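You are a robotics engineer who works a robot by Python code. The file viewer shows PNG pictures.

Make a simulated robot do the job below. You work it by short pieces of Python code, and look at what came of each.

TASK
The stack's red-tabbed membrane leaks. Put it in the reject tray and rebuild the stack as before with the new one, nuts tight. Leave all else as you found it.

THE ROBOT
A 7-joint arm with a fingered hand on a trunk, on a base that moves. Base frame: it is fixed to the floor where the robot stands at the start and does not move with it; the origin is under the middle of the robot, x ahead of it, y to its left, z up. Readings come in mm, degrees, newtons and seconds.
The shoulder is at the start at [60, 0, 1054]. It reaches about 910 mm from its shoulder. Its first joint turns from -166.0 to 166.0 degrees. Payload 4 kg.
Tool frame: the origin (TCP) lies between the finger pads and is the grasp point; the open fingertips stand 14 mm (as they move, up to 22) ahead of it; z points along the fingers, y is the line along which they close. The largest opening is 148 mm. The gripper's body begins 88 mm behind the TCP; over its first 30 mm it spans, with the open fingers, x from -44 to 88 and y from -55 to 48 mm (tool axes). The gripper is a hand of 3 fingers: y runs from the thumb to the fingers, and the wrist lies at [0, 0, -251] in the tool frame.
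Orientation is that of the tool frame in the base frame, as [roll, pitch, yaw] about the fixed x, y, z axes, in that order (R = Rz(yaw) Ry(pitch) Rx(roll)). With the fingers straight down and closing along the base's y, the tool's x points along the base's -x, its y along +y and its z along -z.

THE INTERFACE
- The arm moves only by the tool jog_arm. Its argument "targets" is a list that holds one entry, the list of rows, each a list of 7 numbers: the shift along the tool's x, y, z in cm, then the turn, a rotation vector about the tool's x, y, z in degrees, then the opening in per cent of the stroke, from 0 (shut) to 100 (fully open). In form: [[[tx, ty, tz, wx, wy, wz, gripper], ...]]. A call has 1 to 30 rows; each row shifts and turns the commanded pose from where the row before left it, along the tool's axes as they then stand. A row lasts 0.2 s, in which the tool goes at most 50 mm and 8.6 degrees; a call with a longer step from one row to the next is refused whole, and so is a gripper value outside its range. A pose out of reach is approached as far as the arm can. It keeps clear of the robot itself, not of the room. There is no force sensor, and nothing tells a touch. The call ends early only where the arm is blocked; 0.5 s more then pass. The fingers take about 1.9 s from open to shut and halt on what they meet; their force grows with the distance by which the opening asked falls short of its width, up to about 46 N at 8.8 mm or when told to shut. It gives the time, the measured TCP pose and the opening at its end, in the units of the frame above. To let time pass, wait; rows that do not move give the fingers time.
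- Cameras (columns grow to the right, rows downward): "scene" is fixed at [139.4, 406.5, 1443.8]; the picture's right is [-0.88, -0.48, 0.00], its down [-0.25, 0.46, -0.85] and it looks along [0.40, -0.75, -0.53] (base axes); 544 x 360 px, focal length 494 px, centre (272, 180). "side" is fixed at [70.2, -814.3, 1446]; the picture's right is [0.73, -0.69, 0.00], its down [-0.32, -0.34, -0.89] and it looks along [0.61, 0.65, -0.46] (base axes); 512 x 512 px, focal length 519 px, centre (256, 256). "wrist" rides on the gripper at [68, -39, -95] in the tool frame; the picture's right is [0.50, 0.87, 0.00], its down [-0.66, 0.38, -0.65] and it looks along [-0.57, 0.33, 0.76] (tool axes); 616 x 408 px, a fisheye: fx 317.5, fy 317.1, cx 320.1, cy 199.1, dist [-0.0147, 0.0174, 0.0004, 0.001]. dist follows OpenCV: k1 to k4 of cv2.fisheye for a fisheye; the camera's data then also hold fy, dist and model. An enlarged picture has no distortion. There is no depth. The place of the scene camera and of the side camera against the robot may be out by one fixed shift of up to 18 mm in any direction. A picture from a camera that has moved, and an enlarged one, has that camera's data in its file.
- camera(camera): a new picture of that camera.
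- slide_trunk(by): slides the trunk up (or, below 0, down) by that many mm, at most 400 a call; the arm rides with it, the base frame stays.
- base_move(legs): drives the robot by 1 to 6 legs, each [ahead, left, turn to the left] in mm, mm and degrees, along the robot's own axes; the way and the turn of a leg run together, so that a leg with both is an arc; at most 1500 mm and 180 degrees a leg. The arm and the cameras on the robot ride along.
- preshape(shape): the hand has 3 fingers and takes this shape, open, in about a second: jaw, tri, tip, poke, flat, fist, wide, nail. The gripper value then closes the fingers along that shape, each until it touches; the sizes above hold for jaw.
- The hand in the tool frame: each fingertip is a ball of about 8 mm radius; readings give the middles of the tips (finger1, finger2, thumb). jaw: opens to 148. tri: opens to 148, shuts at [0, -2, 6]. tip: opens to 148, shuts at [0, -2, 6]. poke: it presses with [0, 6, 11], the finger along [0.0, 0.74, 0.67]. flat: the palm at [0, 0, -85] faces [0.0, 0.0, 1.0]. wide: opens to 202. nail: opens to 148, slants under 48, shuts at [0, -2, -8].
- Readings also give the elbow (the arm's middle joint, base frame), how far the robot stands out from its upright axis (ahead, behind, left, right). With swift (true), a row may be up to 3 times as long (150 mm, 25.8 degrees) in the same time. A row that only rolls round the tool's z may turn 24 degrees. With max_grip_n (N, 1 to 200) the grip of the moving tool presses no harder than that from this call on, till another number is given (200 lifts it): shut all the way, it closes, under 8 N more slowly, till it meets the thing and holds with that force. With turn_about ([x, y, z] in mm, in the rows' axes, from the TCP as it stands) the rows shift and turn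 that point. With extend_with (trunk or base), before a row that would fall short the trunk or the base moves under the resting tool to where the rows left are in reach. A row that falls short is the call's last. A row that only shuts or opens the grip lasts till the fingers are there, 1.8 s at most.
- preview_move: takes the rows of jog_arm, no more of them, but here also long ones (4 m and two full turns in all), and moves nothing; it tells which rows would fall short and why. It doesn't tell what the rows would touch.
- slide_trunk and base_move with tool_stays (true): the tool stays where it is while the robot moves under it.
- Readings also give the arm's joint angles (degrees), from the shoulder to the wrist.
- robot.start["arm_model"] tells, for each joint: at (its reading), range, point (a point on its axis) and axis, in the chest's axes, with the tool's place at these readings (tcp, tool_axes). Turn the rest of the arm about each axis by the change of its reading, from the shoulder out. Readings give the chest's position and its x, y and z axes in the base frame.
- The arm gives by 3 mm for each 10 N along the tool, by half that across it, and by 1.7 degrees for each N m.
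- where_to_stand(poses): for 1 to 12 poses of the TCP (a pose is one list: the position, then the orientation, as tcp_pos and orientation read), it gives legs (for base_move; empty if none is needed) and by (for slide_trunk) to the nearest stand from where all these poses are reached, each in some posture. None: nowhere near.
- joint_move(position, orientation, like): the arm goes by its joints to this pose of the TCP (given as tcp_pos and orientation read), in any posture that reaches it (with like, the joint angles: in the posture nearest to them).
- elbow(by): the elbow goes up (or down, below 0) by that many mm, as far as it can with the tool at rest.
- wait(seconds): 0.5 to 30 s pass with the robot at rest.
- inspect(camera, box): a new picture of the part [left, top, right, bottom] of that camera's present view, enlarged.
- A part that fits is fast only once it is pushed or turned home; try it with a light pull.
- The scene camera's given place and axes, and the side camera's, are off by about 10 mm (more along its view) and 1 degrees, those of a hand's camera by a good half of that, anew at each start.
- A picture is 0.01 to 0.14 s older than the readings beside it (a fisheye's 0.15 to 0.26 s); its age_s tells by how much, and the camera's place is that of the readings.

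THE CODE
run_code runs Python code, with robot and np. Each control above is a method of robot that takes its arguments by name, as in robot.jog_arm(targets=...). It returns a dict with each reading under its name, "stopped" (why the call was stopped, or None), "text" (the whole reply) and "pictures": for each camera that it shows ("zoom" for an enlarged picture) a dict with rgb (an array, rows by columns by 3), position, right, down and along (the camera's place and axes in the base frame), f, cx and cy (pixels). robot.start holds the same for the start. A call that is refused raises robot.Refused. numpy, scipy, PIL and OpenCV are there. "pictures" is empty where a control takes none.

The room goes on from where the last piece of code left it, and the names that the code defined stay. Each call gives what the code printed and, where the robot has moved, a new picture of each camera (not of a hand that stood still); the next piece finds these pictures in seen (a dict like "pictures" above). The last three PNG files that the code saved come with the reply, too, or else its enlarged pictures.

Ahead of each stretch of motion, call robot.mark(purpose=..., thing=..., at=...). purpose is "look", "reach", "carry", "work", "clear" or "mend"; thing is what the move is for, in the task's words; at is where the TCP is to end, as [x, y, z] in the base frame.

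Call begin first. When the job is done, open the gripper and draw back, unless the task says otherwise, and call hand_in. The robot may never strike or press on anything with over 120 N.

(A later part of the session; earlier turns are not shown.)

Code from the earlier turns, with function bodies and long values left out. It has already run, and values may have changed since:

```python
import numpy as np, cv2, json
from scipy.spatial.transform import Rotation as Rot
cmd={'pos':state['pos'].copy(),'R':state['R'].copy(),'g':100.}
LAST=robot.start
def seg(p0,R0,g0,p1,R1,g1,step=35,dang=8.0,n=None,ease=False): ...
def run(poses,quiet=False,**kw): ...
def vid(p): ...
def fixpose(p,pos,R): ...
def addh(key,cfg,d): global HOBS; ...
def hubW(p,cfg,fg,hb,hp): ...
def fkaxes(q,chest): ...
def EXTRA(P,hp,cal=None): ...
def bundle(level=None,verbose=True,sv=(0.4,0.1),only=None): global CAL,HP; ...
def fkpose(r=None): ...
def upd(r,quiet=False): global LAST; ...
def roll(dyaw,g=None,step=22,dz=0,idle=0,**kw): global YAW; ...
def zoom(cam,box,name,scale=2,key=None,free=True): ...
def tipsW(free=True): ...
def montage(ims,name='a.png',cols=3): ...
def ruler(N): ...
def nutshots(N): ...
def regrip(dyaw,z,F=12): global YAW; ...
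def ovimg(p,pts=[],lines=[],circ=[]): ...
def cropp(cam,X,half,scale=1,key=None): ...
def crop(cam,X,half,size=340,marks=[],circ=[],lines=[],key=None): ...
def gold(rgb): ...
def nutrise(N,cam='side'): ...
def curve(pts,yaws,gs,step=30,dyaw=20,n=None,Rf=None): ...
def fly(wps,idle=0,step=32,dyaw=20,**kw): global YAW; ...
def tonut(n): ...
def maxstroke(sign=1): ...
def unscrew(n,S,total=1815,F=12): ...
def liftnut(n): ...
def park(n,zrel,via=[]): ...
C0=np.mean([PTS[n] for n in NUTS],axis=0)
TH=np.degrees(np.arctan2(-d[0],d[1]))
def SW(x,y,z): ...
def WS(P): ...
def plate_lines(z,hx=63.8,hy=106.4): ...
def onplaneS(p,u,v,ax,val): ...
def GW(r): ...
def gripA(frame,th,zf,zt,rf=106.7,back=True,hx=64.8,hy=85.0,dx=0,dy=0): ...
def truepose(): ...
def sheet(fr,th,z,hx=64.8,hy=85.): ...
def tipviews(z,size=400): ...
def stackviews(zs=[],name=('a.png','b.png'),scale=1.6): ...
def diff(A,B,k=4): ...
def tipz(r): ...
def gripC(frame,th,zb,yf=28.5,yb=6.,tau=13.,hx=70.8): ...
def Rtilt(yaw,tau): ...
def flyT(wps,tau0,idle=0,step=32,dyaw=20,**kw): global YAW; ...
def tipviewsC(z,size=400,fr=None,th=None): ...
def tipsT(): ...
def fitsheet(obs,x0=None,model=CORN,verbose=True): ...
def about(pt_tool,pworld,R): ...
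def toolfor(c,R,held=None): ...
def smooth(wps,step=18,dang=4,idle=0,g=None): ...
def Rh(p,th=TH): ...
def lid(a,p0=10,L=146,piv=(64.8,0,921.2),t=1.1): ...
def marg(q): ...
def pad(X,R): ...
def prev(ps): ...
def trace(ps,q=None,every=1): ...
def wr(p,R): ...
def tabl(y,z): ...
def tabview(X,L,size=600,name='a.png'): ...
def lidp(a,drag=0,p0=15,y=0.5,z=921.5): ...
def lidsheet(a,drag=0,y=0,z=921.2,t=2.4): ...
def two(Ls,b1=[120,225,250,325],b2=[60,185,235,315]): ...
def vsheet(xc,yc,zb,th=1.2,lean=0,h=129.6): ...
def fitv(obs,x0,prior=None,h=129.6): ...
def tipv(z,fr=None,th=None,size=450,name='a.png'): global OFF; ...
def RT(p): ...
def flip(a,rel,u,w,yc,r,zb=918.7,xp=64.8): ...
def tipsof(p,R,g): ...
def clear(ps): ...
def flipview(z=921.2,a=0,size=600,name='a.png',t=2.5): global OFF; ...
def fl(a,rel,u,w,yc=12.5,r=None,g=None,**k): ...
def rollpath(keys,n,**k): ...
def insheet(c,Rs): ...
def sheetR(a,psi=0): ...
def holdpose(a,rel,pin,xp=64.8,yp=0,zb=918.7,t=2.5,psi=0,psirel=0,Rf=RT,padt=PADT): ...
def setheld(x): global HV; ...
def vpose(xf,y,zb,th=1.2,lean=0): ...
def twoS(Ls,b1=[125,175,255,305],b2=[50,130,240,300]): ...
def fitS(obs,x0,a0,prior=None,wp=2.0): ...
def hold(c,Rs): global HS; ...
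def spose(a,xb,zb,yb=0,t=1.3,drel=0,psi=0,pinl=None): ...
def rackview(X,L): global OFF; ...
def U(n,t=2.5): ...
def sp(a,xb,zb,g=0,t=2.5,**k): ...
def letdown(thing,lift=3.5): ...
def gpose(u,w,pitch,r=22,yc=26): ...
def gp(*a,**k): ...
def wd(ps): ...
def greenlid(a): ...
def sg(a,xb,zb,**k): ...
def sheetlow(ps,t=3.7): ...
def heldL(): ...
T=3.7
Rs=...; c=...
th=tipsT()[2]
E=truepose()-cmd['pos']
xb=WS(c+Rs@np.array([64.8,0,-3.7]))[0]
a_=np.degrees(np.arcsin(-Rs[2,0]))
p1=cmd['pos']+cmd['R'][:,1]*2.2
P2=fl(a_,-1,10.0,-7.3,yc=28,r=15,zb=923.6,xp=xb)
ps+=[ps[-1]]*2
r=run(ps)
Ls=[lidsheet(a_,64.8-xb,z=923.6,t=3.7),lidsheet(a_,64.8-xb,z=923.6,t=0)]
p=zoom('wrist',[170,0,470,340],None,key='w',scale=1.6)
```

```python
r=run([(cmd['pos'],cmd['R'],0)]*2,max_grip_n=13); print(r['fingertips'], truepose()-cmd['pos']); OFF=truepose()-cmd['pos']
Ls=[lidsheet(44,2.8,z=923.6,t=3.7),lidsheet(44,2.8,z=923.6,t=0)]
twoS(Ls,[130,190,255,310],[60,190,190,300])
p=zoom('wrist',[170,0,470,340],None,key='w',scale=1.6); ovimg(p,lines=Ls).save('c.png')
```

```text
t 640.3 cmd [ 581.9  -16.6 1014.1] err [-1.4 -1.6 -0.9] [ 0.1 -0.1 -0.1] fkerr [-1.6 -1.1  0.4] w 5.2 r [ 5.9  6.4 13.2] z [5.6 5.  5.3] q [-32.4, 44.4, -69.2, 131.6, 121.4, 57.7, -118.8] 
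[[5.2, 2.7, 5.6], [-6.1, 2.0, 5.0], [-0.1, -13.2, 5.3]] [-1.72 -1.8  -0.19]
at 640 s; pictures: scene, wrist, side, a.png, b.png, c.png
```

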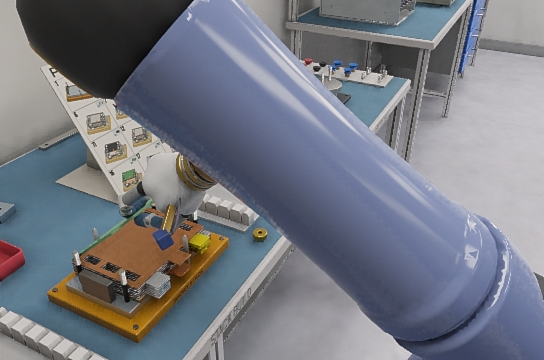

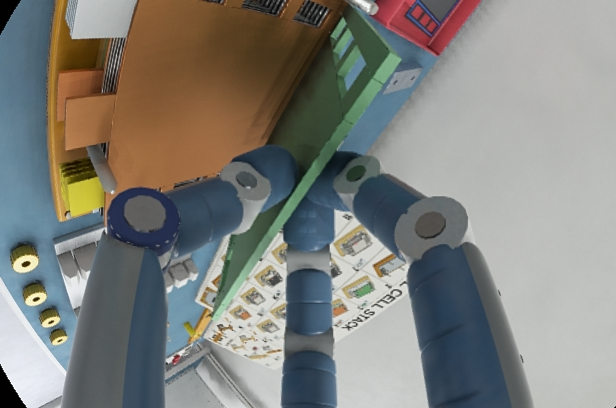

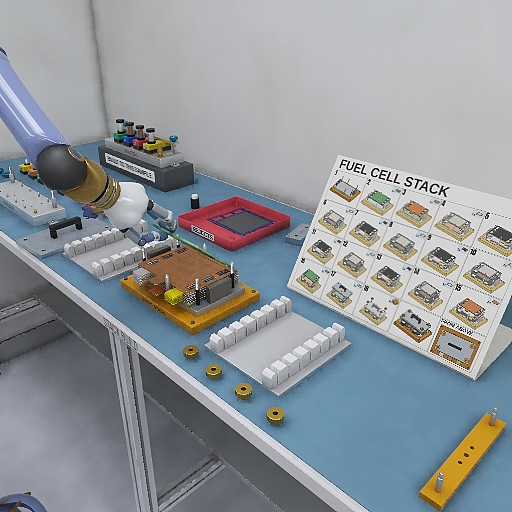

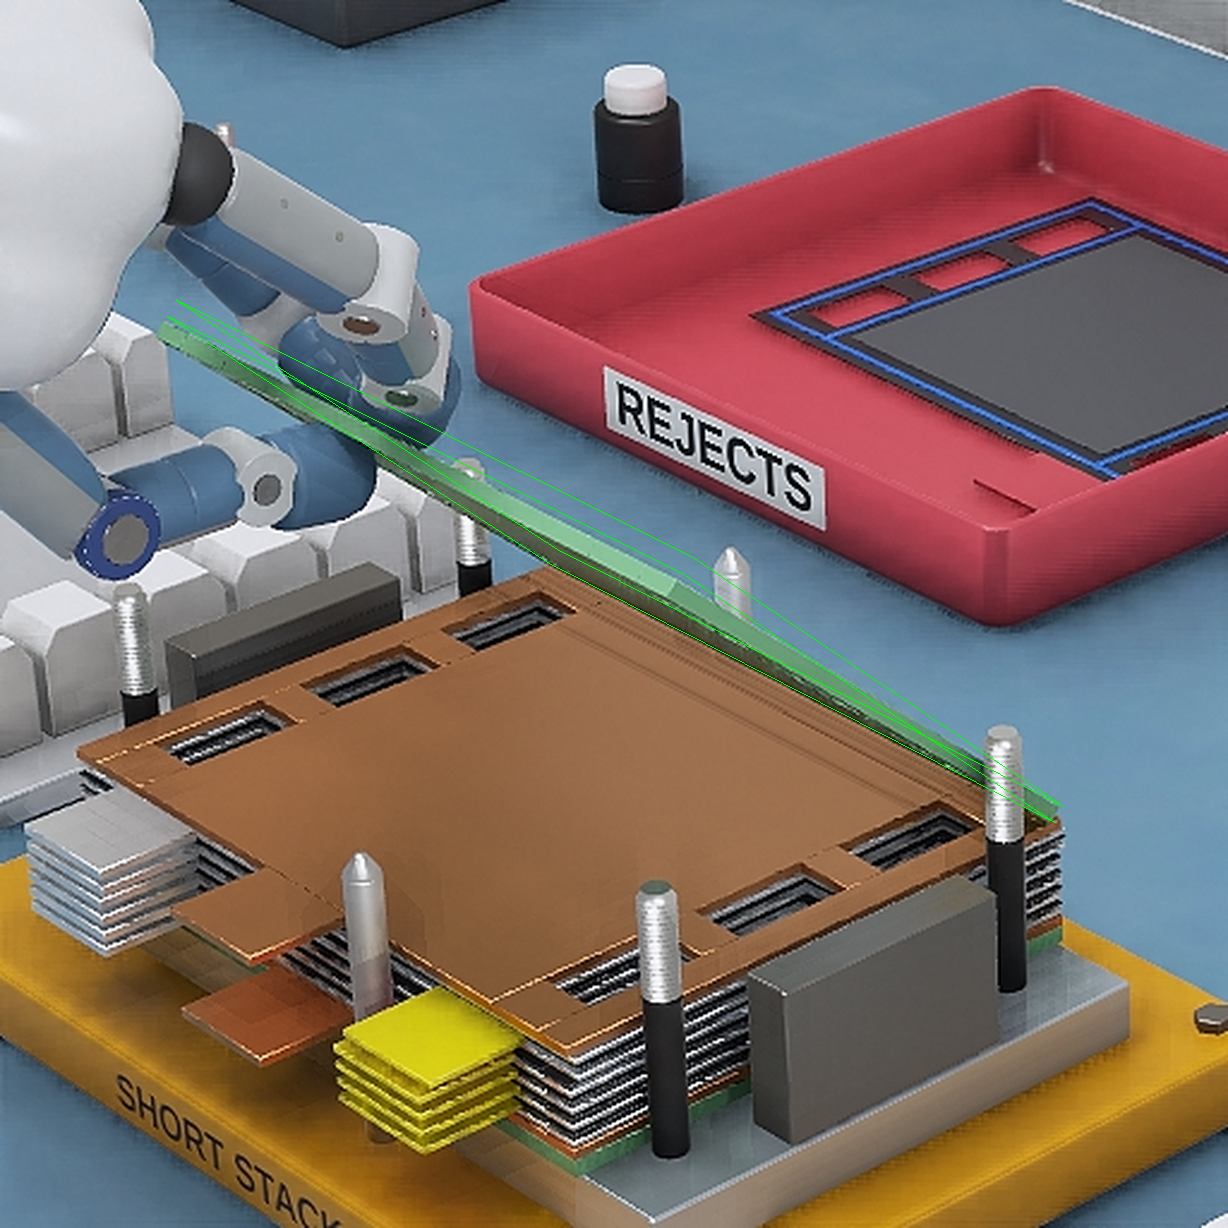

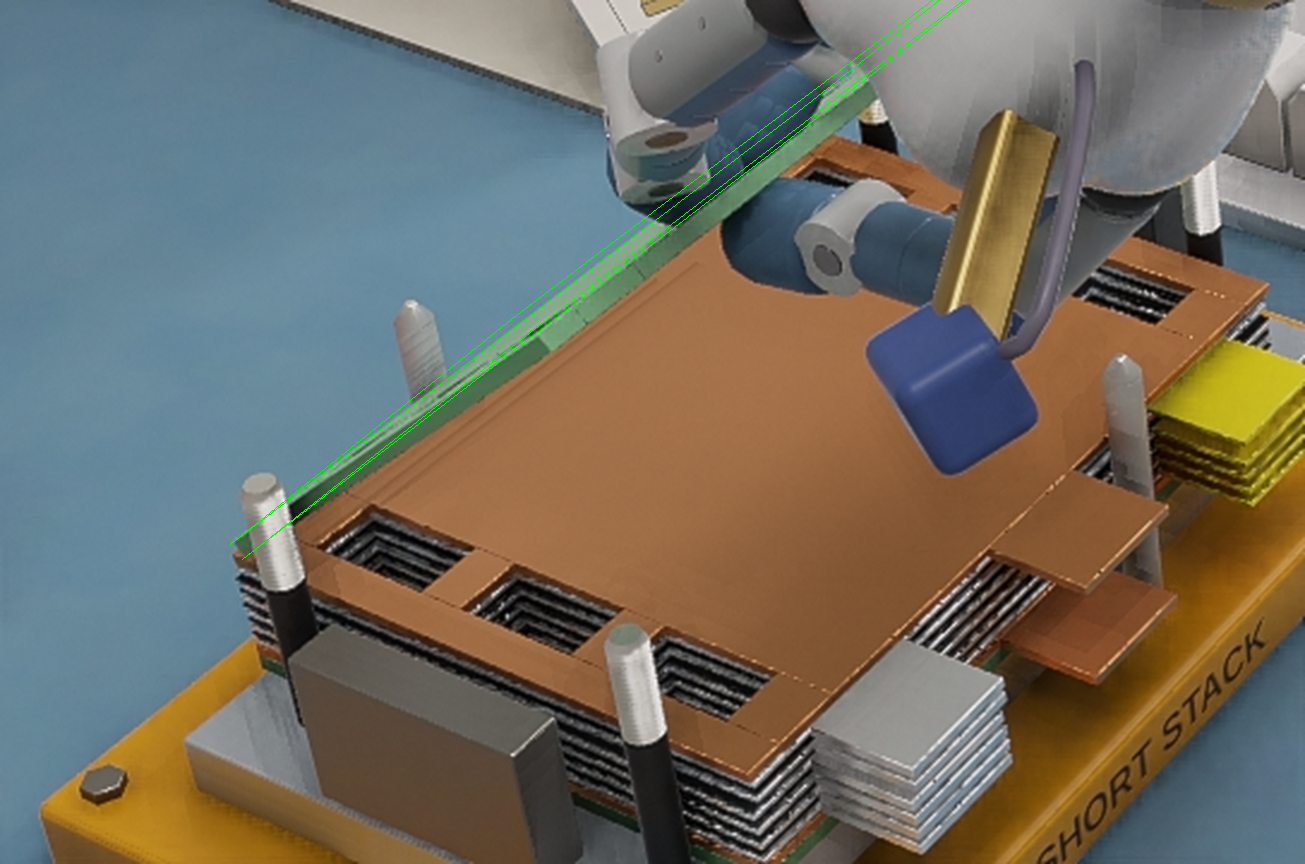

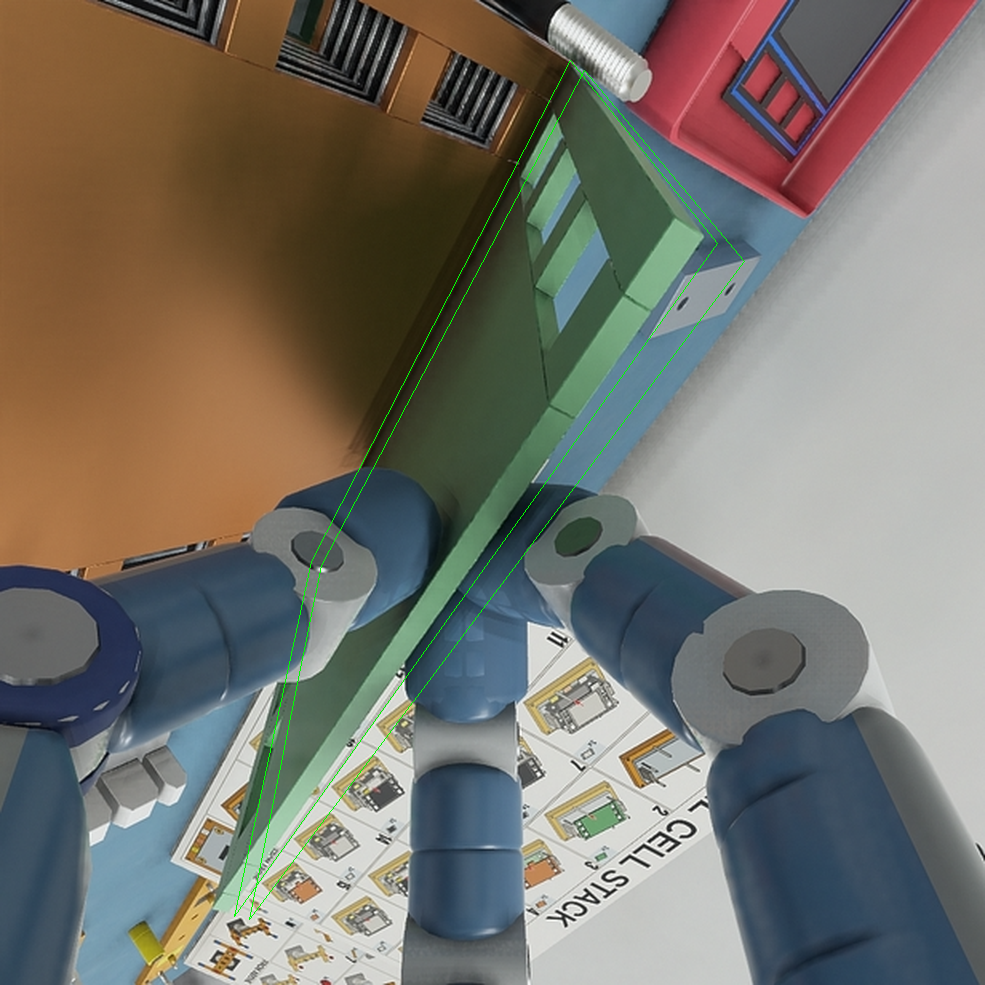

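```python
c,Rs=fitS([('t','FL',168,320),('t',U('FL',T),158,335),('t','FR',678,580),('t',U('FR',T),668,596),('t','BR',1058,803),('t',U('BR',T),1050,818),('t2','FL',540,336),('t2',U('FL',T),552,351),('t2','BL',234,542),('t2',U('BL',T),243,557)],c,42); hold(c,Rs)
E=np.array([-1.4,-1.4,0.0]); PL=np.array([0,-5.5,5.4])
ps=smooth([sg(36,62.2,923.5,drel=2.5,pinl=PL),sg(28,62.6,923.4,drel=7.5,pinl=PL),sg(20,63.0,923.4,drel=13.5,pinl=PL)],step=6,dang=2,idle=2)
print(len(ps),wd(ps),prev(ps),np.round(ps[0][0]-cmd['pos'],1))
robot.mark(purpose='carry',thing='green insulator',at=list(ps[-1][0]))
r=run(ps); print(r['fingertips'], truepose()-cmd['pos']); OFF=truepose()-cmd['pos']
Ls=[lidsheet(20,1.8,z=923.6,t=3.7),lidsheet(20,1.8,z=923.6,t=0)]
twoS(Ls,[130,210,255,320],[60,190,220,310])
p=zoom('wrist',[170,0,470,340],None,key='w',scale=1.6); ovimg(p,lines=Ls).save('c.png')
```

```text
roll,pitch,yaw [ 0.09 41.76  0.08] rms 2.3
{'FL': [-32.6, 84.7, 1013.4], 'FR': [-32.5, -85.3, 1013.2], 'BL': [64.1, 84.8, 927.1], 'BR': [64.1, -85.2, 926.8]}
pinch in sheet [-56.2  26.7   0.4] rel [-0.  -0.3 -0.1] E [-1.7 -1.8 -0.2]
13 (298, 336) every row is in reach
fingertips at the last pose, as now bent (base frame): [[563.0, -13.0, 972.0], [562.0, -24.0, 973.0], [554.0, -18.0, 960.0]] [-0.7 -0.  -0.9]
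t 643.1 cmd [557.8 -17.1 974. ] err [-1.4 -0.8  1.1] [-0.  -0.2  0.2] fkerr [-1.4 -0.9  1.8] w 4.2 r [ 5.9  7.  13.2] z [5.6 4.7 6.4] q [-25.5, 52.7, -61.0, 139.4, 140.2, 74.3, -134.3] 
[[5.2, 2.7, 5.6], [-6.4, 2.9, 4.7], [0.3, -13.2, 6.4]] [-1.43 -1.44  1.04]
at 643 s; pictures: scene, wrist, side, a.png, b.png, c.png
```

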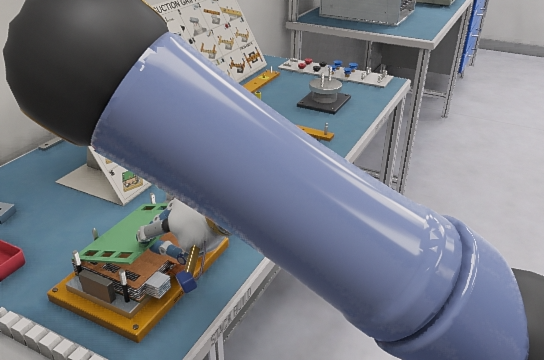

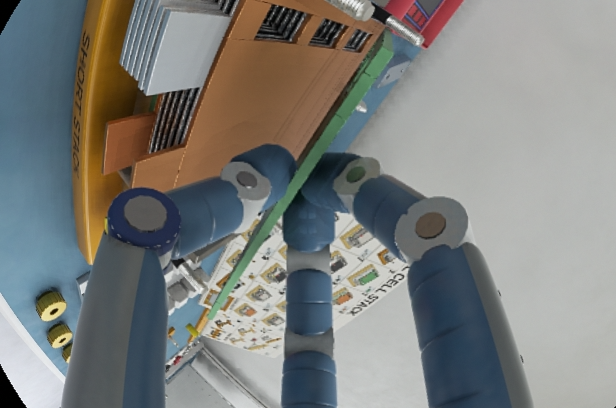

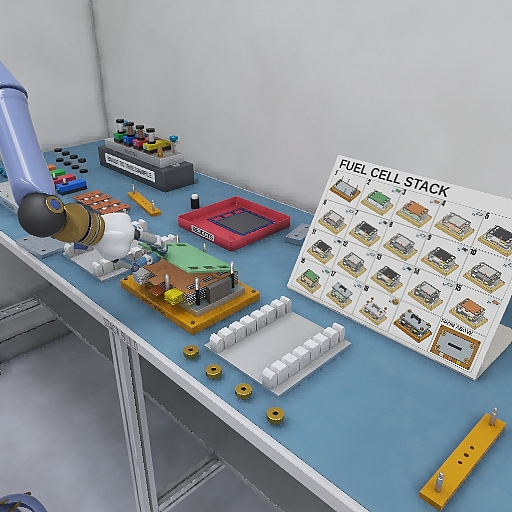

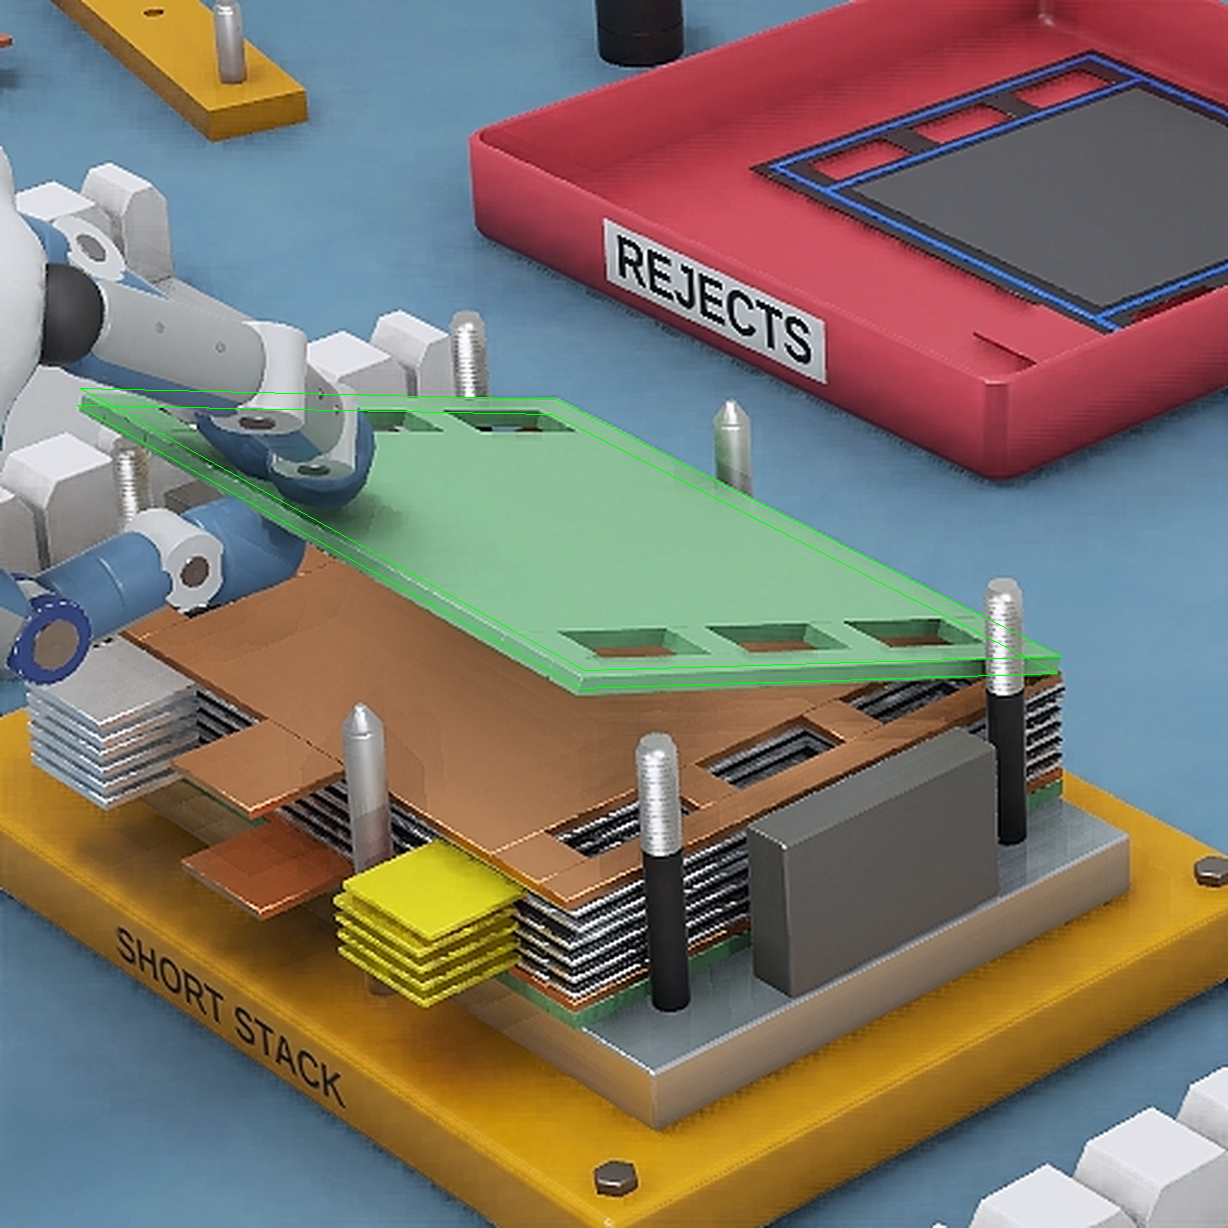

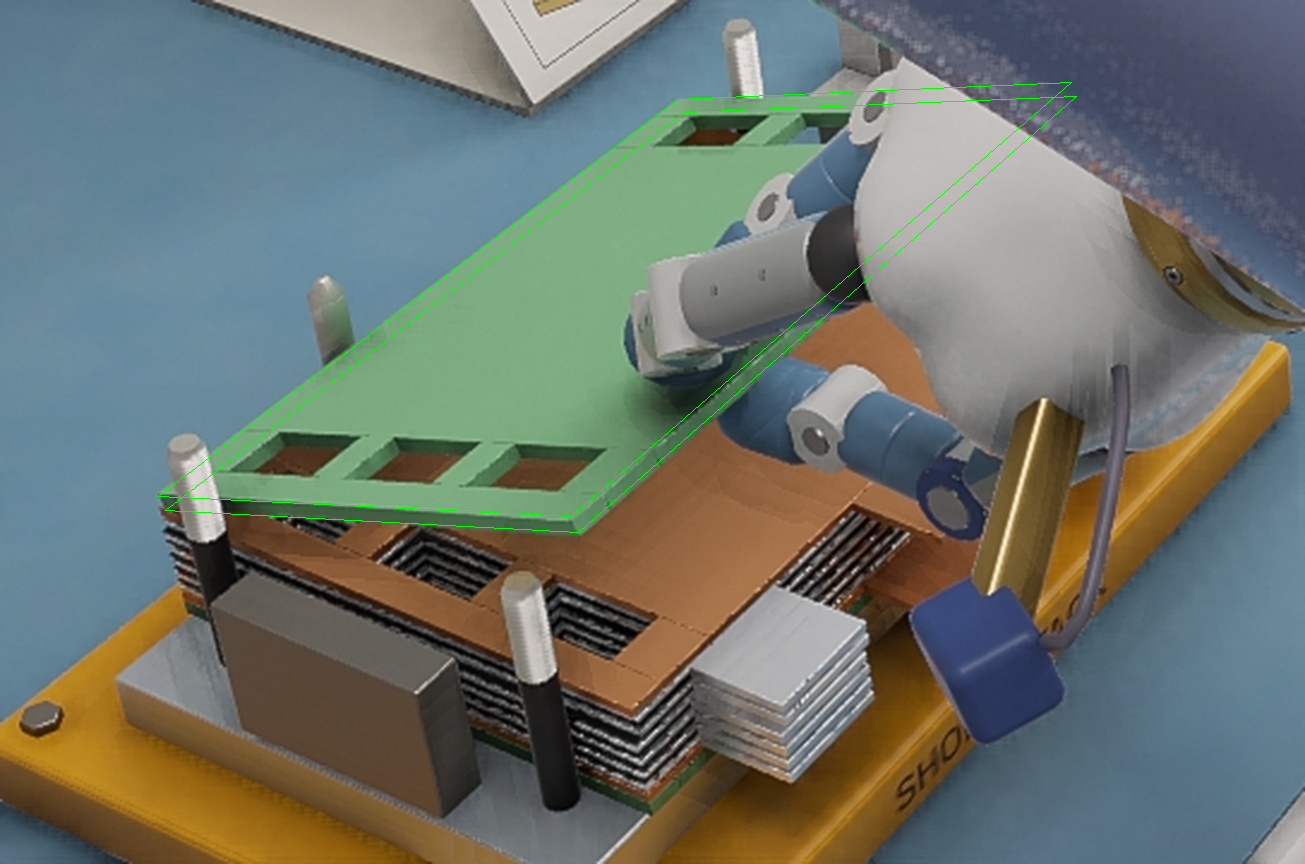

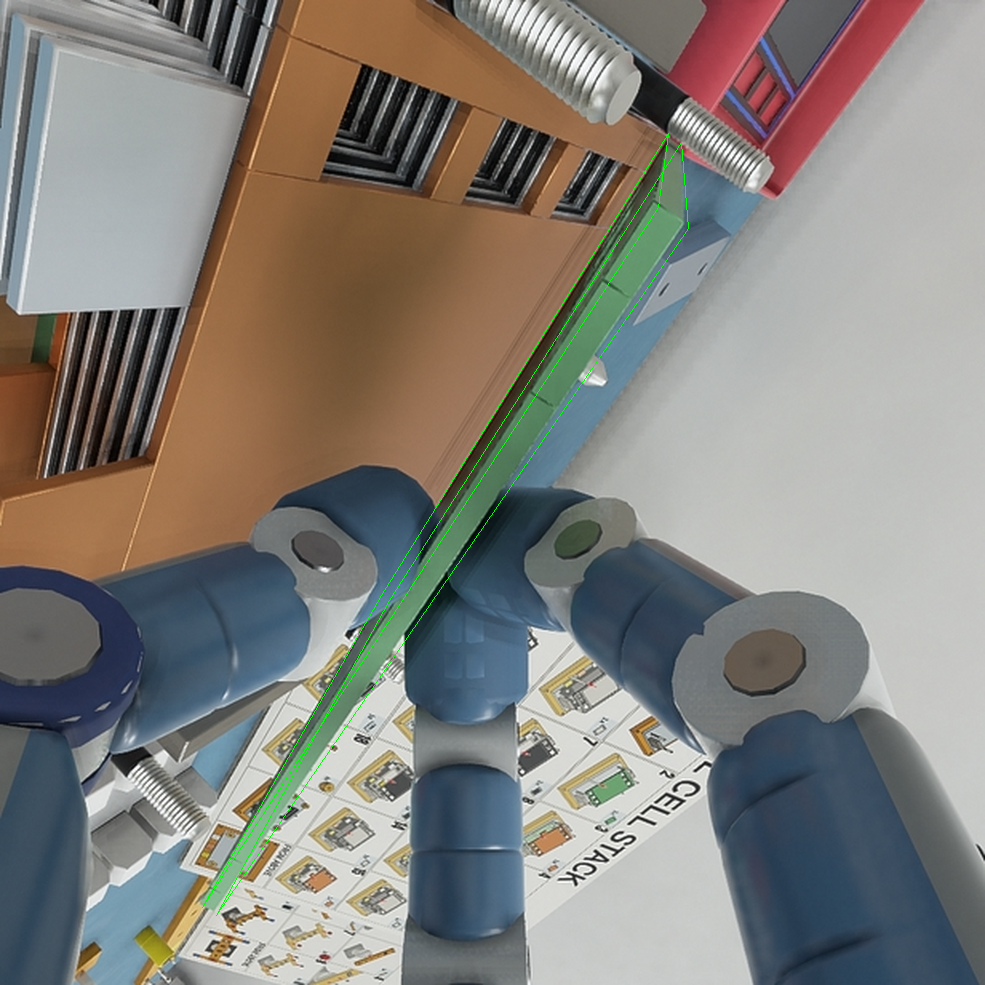

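```python
c,Rs=fitS([('t','FL',79,393),('t',U('FL',T),80,411),('t','FR',578,676),('t',U('FR',T),577,695),('t','BR',1060,655),('t','BL',555,399),('t2','FL',573,517),('t2',U('FL',T),579,533),('t2','BL',157,493),('t2','BR',674,99)],c,20); hold(c,Rs)
th=tipsT()[2]; print('thumb in sheet',np.round(Rs.T@(th-c)+[64.8,0,3.7],1),np.round(WS(th),1))
E=truepose()-cmd['pos']
for a in (15,12,10,9,8,7):
    p_,R_,g=sg(a,64.6-3.7*np.sin(np.radians(a))-0.2,923.5,drel=19.8-a,pinl=PL)
    print(a,np.round(p_,1),np.round(WS(p_+E+R_@np.array(LAST['fingertips'][2])),1),'edge z',round(923.6+129.6*np.sin(np.radians(a)),1))
```

```text
roll,pitch,yaw [ 0.15 19.39 -0.05] rms 2.1
{'FL': [-57.9, 85.1, 970.8], 'FR': [-58.1, -84.9, 970.4], 'BL': [64.4, 85.0, 927.8], 'BR': [64.1, -85.0, 927.4]}
pinch in sheet [-55.8  26.6   1.9] rel [-0.2 13.8 -0. ] E [-1.4 -1.4  1. ]
thumb in sheet [ 7.4 26.8 -4.5] [-53.7  27.  960.4]
15 [555.3 -17.2 964.5] [-56.4  26.8 951. ] edge z 957.1
12 [553.8 -17.2 958.4] [-57.9  26.8 944.9] edge z 950.5
10 [553.  -17.2 954.3] [-58.7  26.8 940.8] edge z 946.1
9 [552.7 -17.2 952.2] [-59.   26.8 938.7] edge z 943.9
8 [552.4 -17.2 950.1] [-59.3  26.8 936.6] edge z 941.6
7 [552.1 -17.2 948. ] [-59.6  26.8 934.5] edge z 939.4
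at 643 s; pictures: none, as the robot has not moved
```

```python
E=np.array([-1.4,-1.3,0.8])
def low(a): return sg(a,64.6-3.7*np.sin(np.radians(a))-0.2,923.5,drel=19.4-a+(19.4-a)*0.15,pinl=PL)
ps=[low(a) for a in (18.7,17.3,16,14.8,13.6,12.4,11.2,10.1,9.3,9,9,9)]
print(prev(ps))
r=run(ps); print(r['fingertips'], truepose()-cmd['pos'],[np.round(WS(t),1) for t in tipsT()]); OFF=truepose()-cmd['pos']
Ls=[lidsheet(9,0.8,z=923.6,t=3.7),lidsheet(9,0.8,z=923.6,t=0)]
twoS(Ls,[130,225,255,320],[60,190,220,310])
p=zoom('wrist',[170,0,470,340],None,key='w',scale=1.6); ovimg(p,lines=Ls).save('c.png')
```

```text
every row is in reach
fingertips at the last pose, as now bent (base frame): [[558.0, -13.0, 950.0], [558.0, -24.0, 952.0], [549.0, -19.0, 937.0]]
t 645.5 cmd [552.8 -17.4 952.4] err [-1.  -1.6  1.2] [ 0.2 -0.9  0.1] fkerr [-2.1 -0.7  1. ] w 3.8 r [ 4.7  7.  15.5] z [6.  4.7 6.4] q [-23.8, 55.9, -58.3, 139.4, 142.5, 76.1, -135.6] 
[[4.0, 2.4, 6.0], [-6.4, 2.9, 4.7], [0.2, -15.5, 6.4]] [-1.36 -1.18  0.82] [array([-50.5,  30.7, 951.9]), array([-51.3,  20.3, 953.1]), array([-60.2,  26.9, 936.8])]
at 646 s; pictures: scene, wrist, side, a.png, b.png, c.png
```

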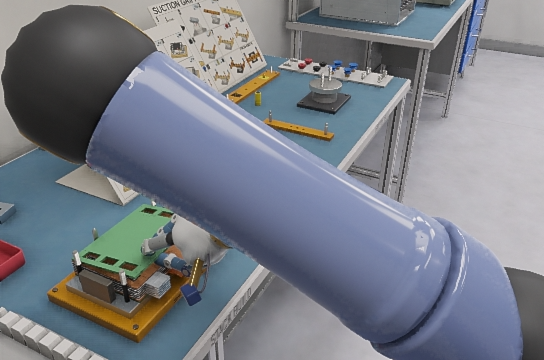

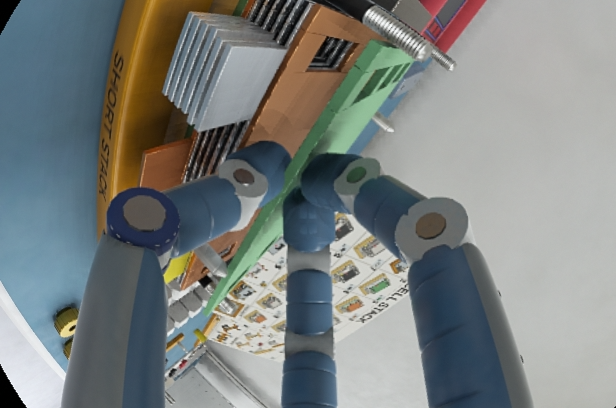

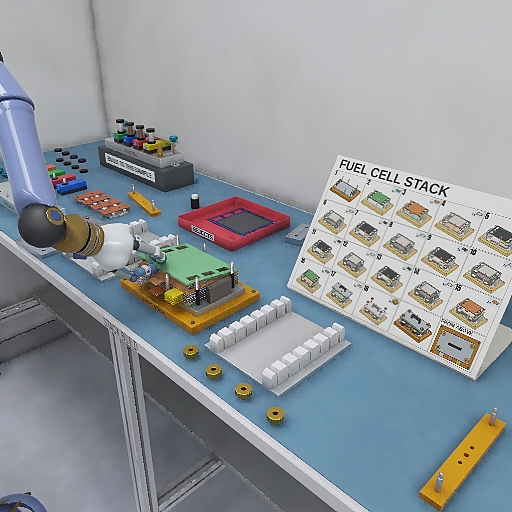

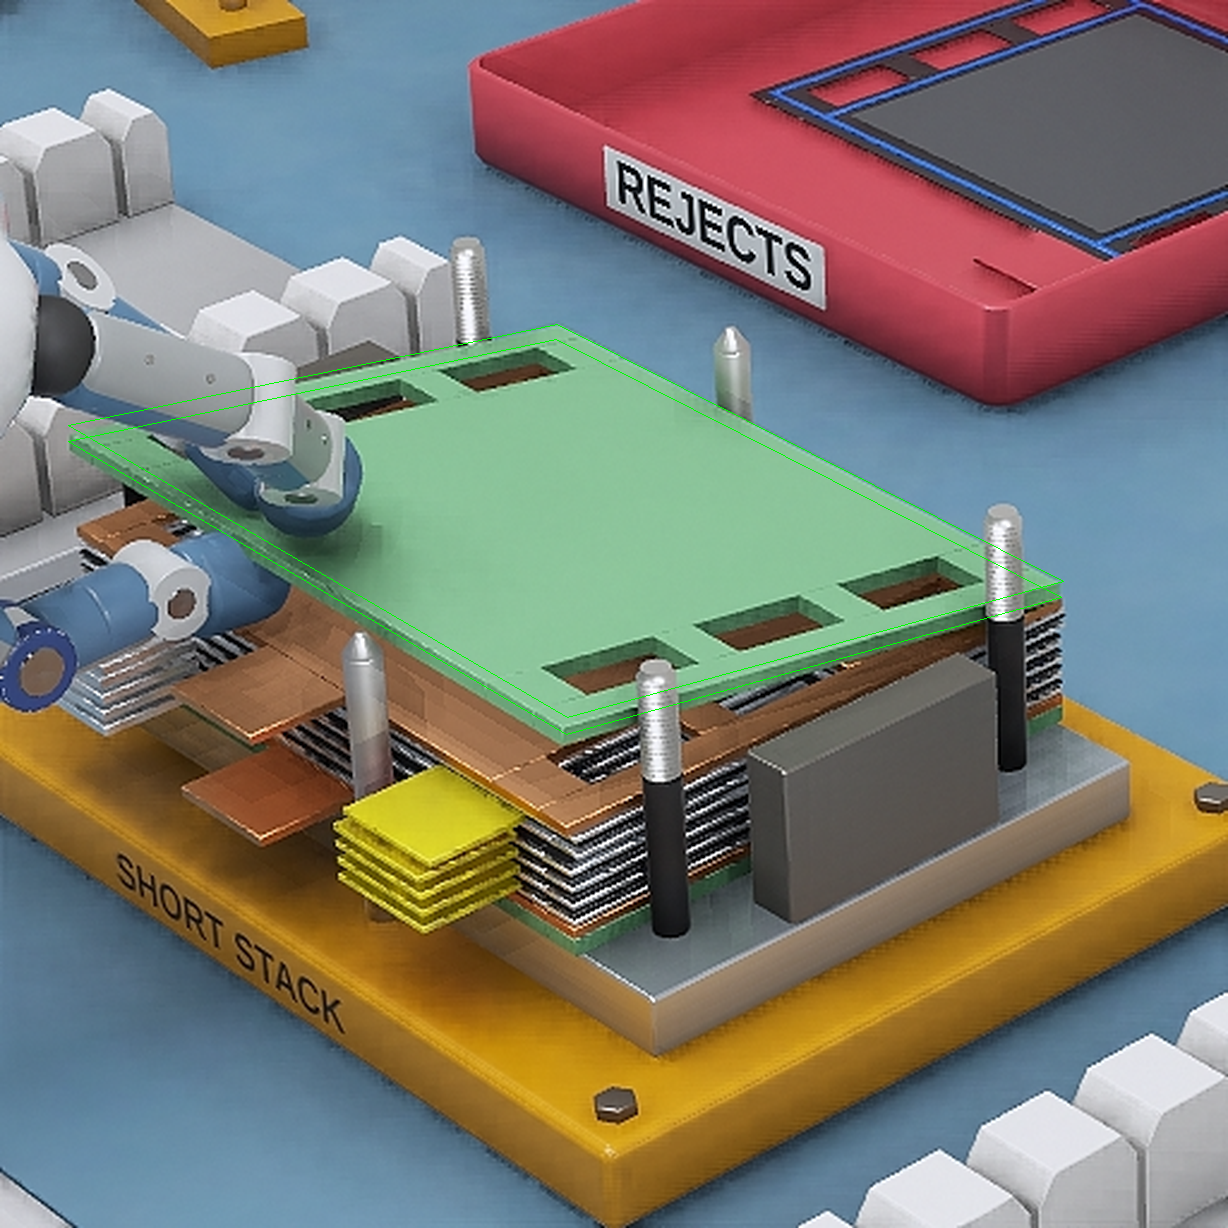

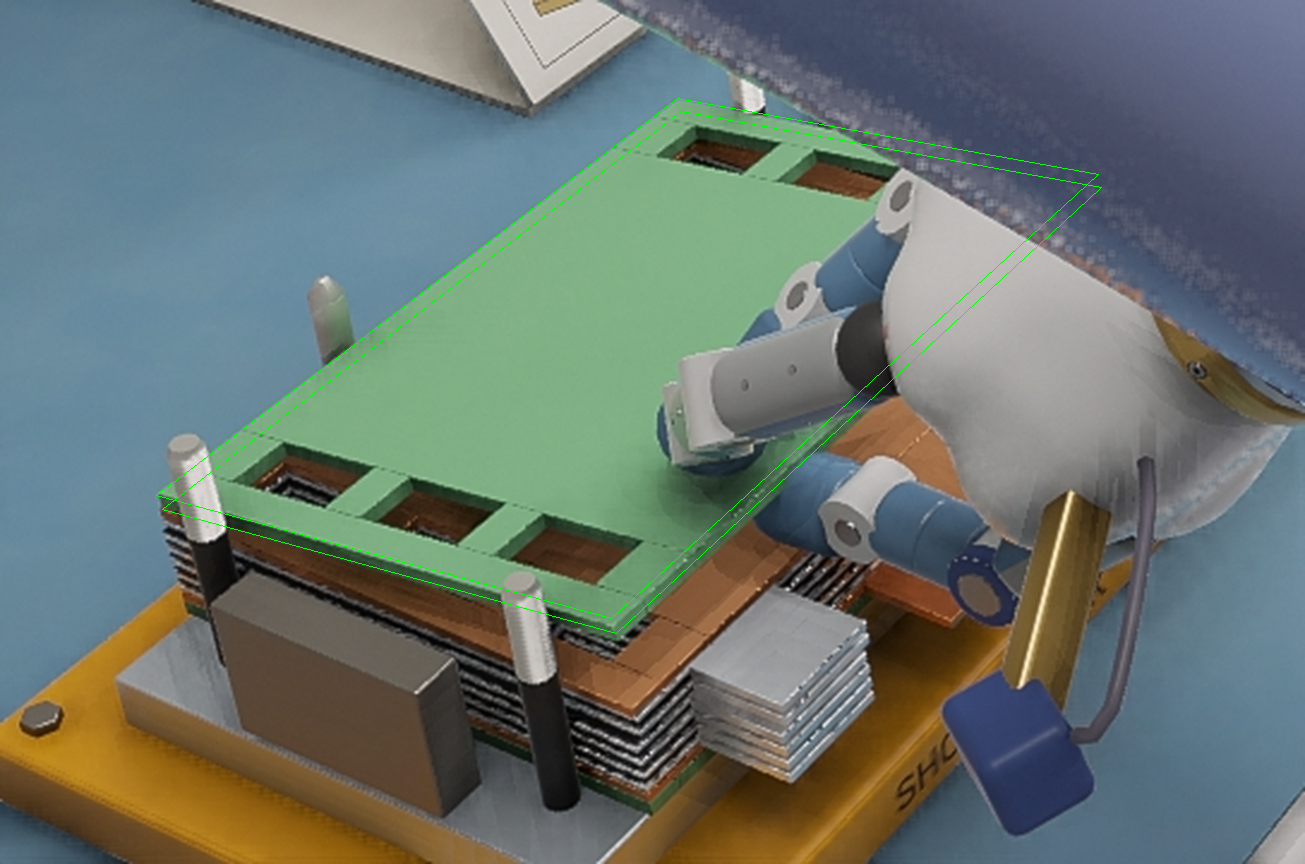

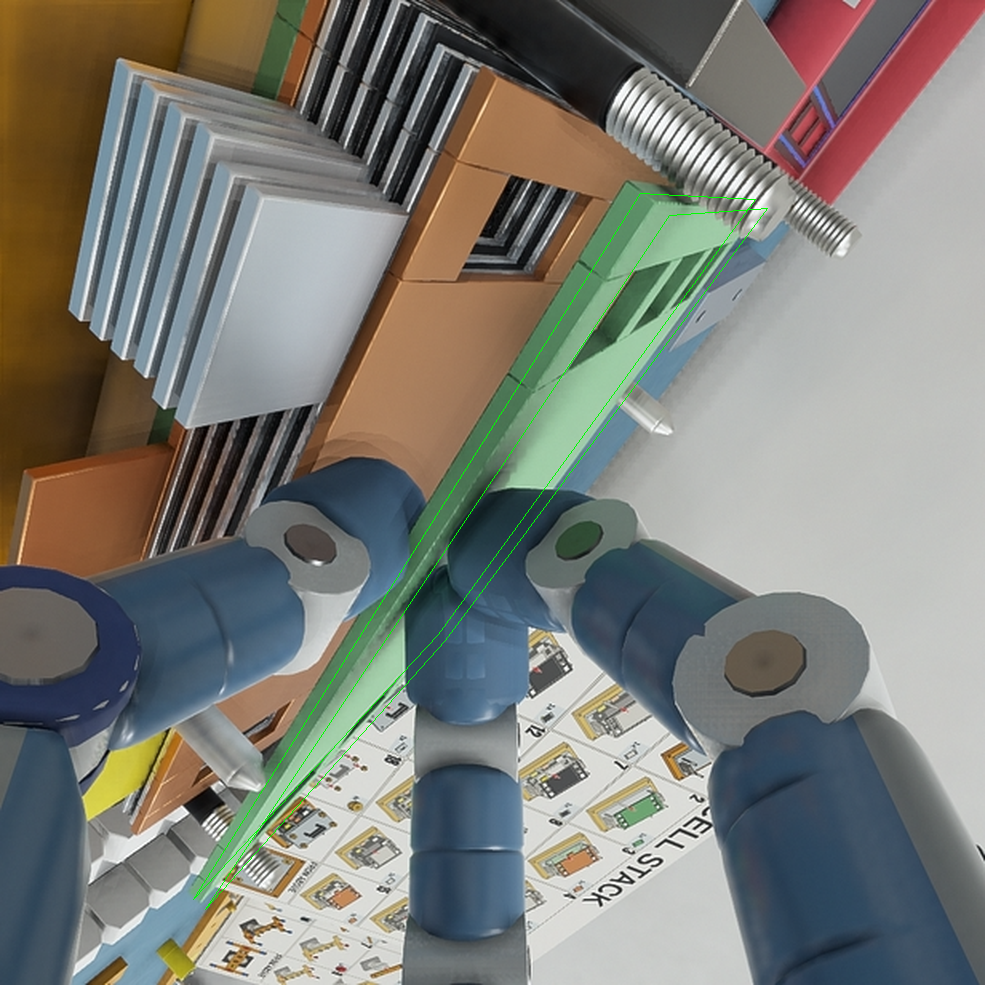

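```python
E=np.array([-1.4,-1.2,0.6])
def tp_(x,z,pitch,r,y=27):
    R=RT(pitch); return SW(x,y,z)-R@np.array([0,-r,tipz(r)])-E,R,GW(r)
pn=np.degrees(np.arcsin(-cmd['R'][2,2])); print(pn)
W=[(-60.2,937,pn,18),(-60.2,937,pn,18),(-60.4,937,pn+3,20),(-61,937,pn+8,23),(-62,937,pn+13,26),(-63.2,937,pn+18,29),(-64.5,937,pn+22,32),(-66,936.8,pn+25,34),(-68,936.4,pn+27,35),(-70.5,935.5,pn+28,35),(-73,934,pn+28,35),(-75.5,932,pn+28,35),(-78,930,pn+28,35),(-81,929,pn+28,35),(-85,929.5,pn+28,35),(-88,931,pn+28,35),(-88,931,pn+28,35),(-88,931,pn+28,35)]
ps=[tp_(*w) for w in W]
print(np.round(ps[0][0]-cmd['pos'],1),wd(ps),prev(ps),clear(ps))
robot.mark(purpose='clear',thing='green insulator',at=list(ps[-1][0]))
r=run(ps); print(r['fingertips'],[np.round(WS(t),1) for t in tipsT()]); OFF=truepose()-cmd['pos']
Ls=[sheet(C0,TH,927.3)]
twoS(Ls,[130,225,255,320],[60,190,220,310])
```

```text
34.79059302124753
[1.7 0.3 2.4] (301, 392) every row is in reach
fingertips at the last pose, as now bent (base frame): [[554.0, -14.0, 948.0], [554.0, -24.0, 949.0], [538.0, -18.0, 938.0]] 19.3
t 649.2 cmd [549.9 -17.1 952.1] err [-1.6 -1.1  1.8] [ 0.2 -0.2  0.4] fkerr [-2.2 -0.5  0.9] w 55.9 r [34.5 34.7 35.2] z [6.3 5.4 6.3] q [-30.3, 47.8, -66.0, 124.2, 96.0, 49.8, -98.2] 
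[[29.4, 18.1, 6.3], [-30.0, 17.5, 5.4], [-1.0, -35.2, 6.3]] [array([-41.7,  56.1, 955.9]), array([-42.3,  -3.3, 956.2]), array([-88.8,  25.5, 931.3])]
at 649 s; pictures: scene, wrist, side, a.png, b.png
```

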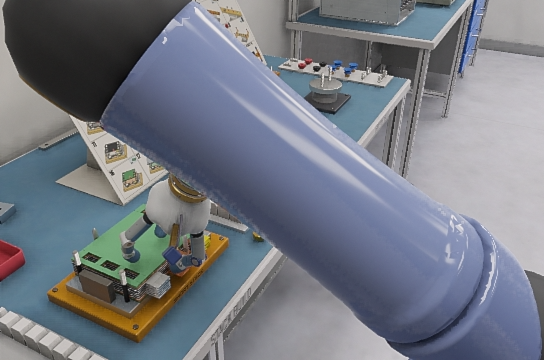

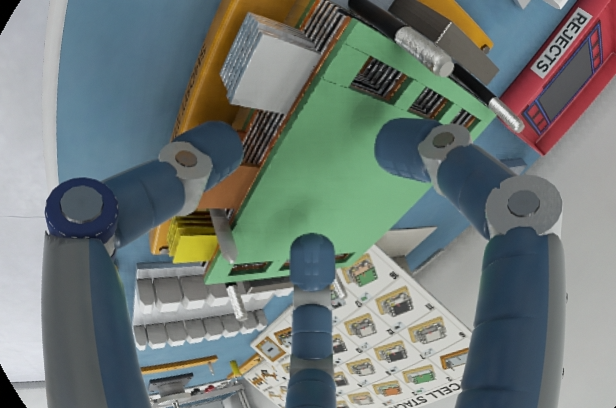

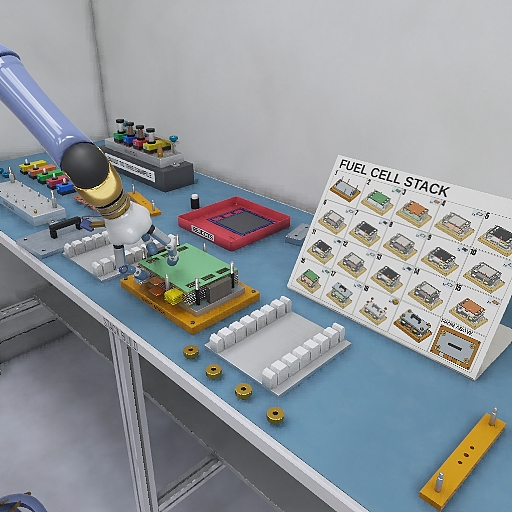

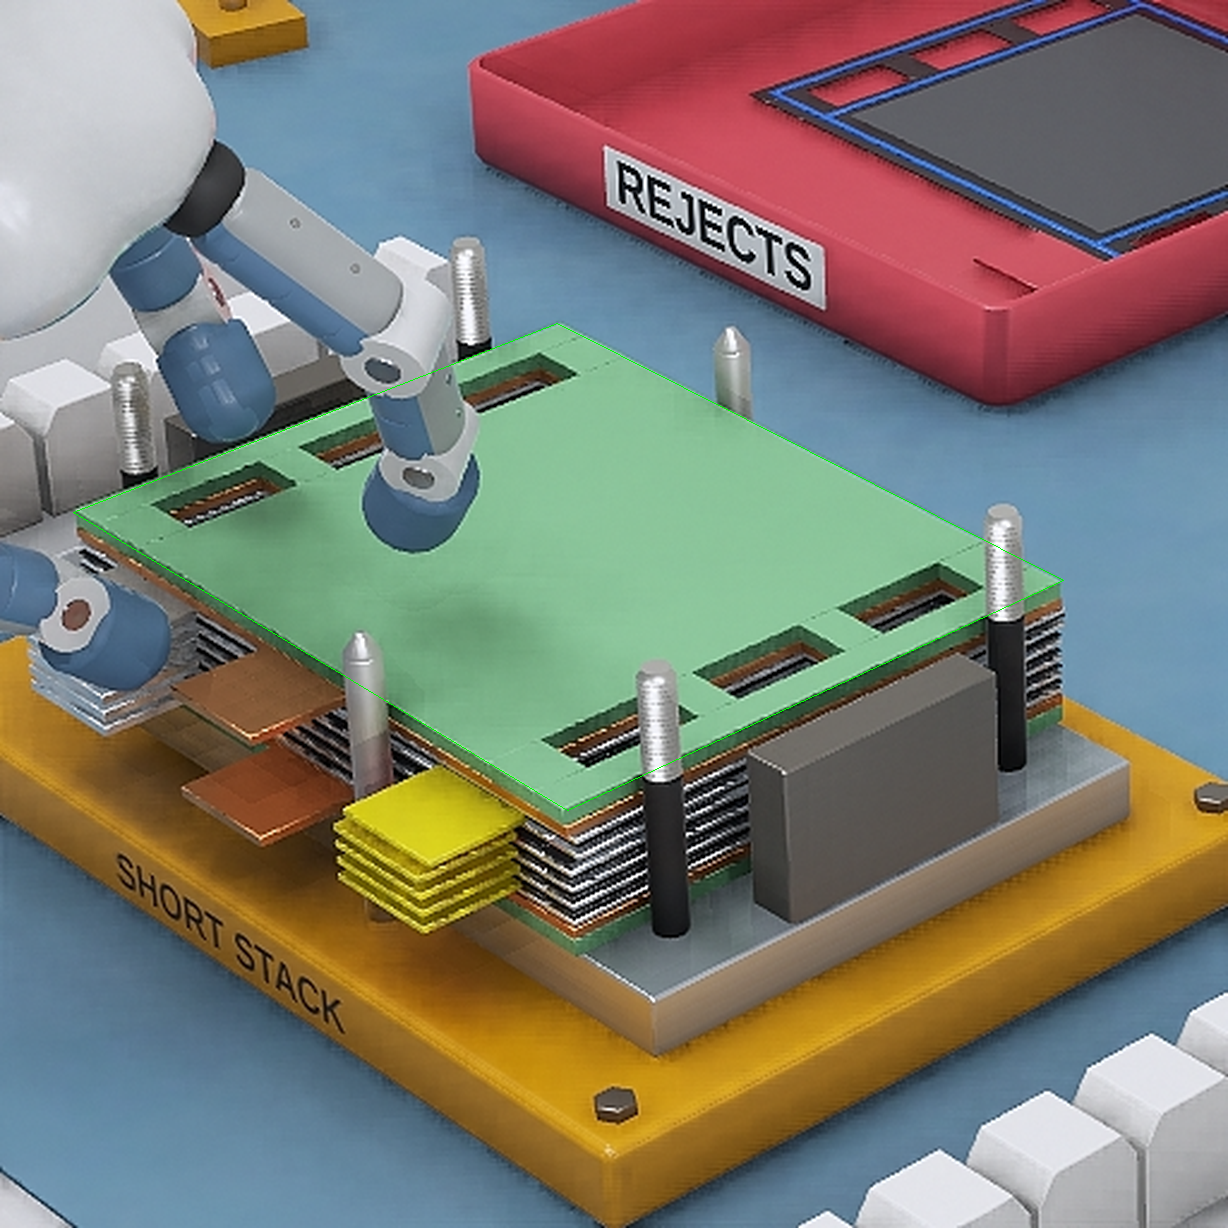

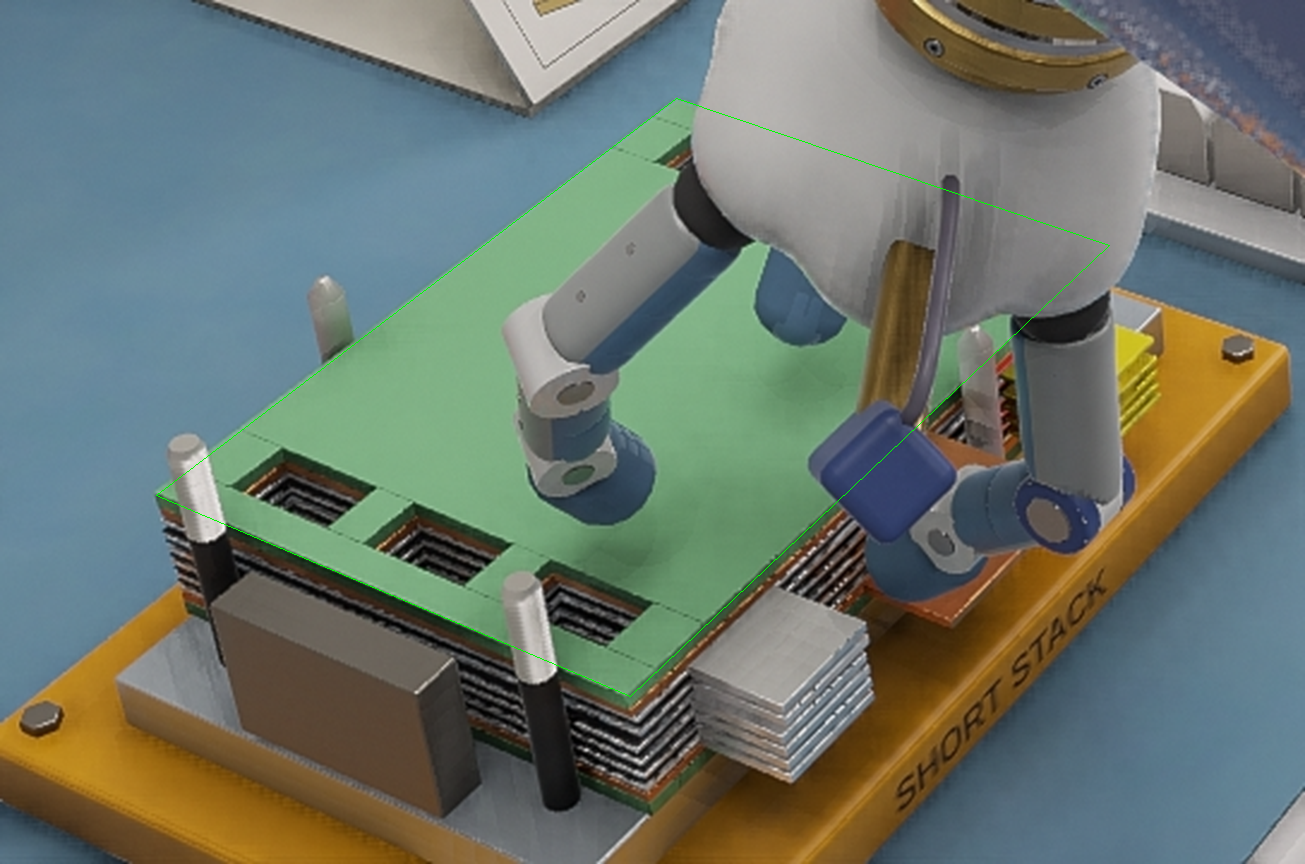

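```python
def platel(c,Rp):
    L=[[c+Rp@np.array([x,y,0.]) for x,y in [(-64,-106.5),(-64,106.5),(64,106.5),(64,-106.5),(-64,-106.5)]]]
    for x in (-45,45):
        for y in (-89.3,89.3): L.append([c+Rp@np.array([x+5*np.cos(t),y+5*np.sin(t),0]) for t in np.linspace(0,2*np.pi,17)])
    L.append([c+Rp@np.array([x,y,33.8]) for x,y in [(-7,-41.5),(-7,41.5),(7,41.5),(7,-41.5),(-7,-41.5)]])
    return L
Rz=lambda d: Rot.from_euler('z',d,degrees=True).as_matrix()
PC=np.array([549,396.5,873.2]); RP=Rz(90+TH)
p=zoom('side',[5,195,115,275],None,key='t',scale=2.6); ovimg(p,lines=platel(PC,RP)).save('a.png')
p=zoom('side',[425,315,495,380],None,key='bd',scale=2); ovimg(p).save('b.png')
```

```text
at 649 s; pictures: a.png, b.png
```

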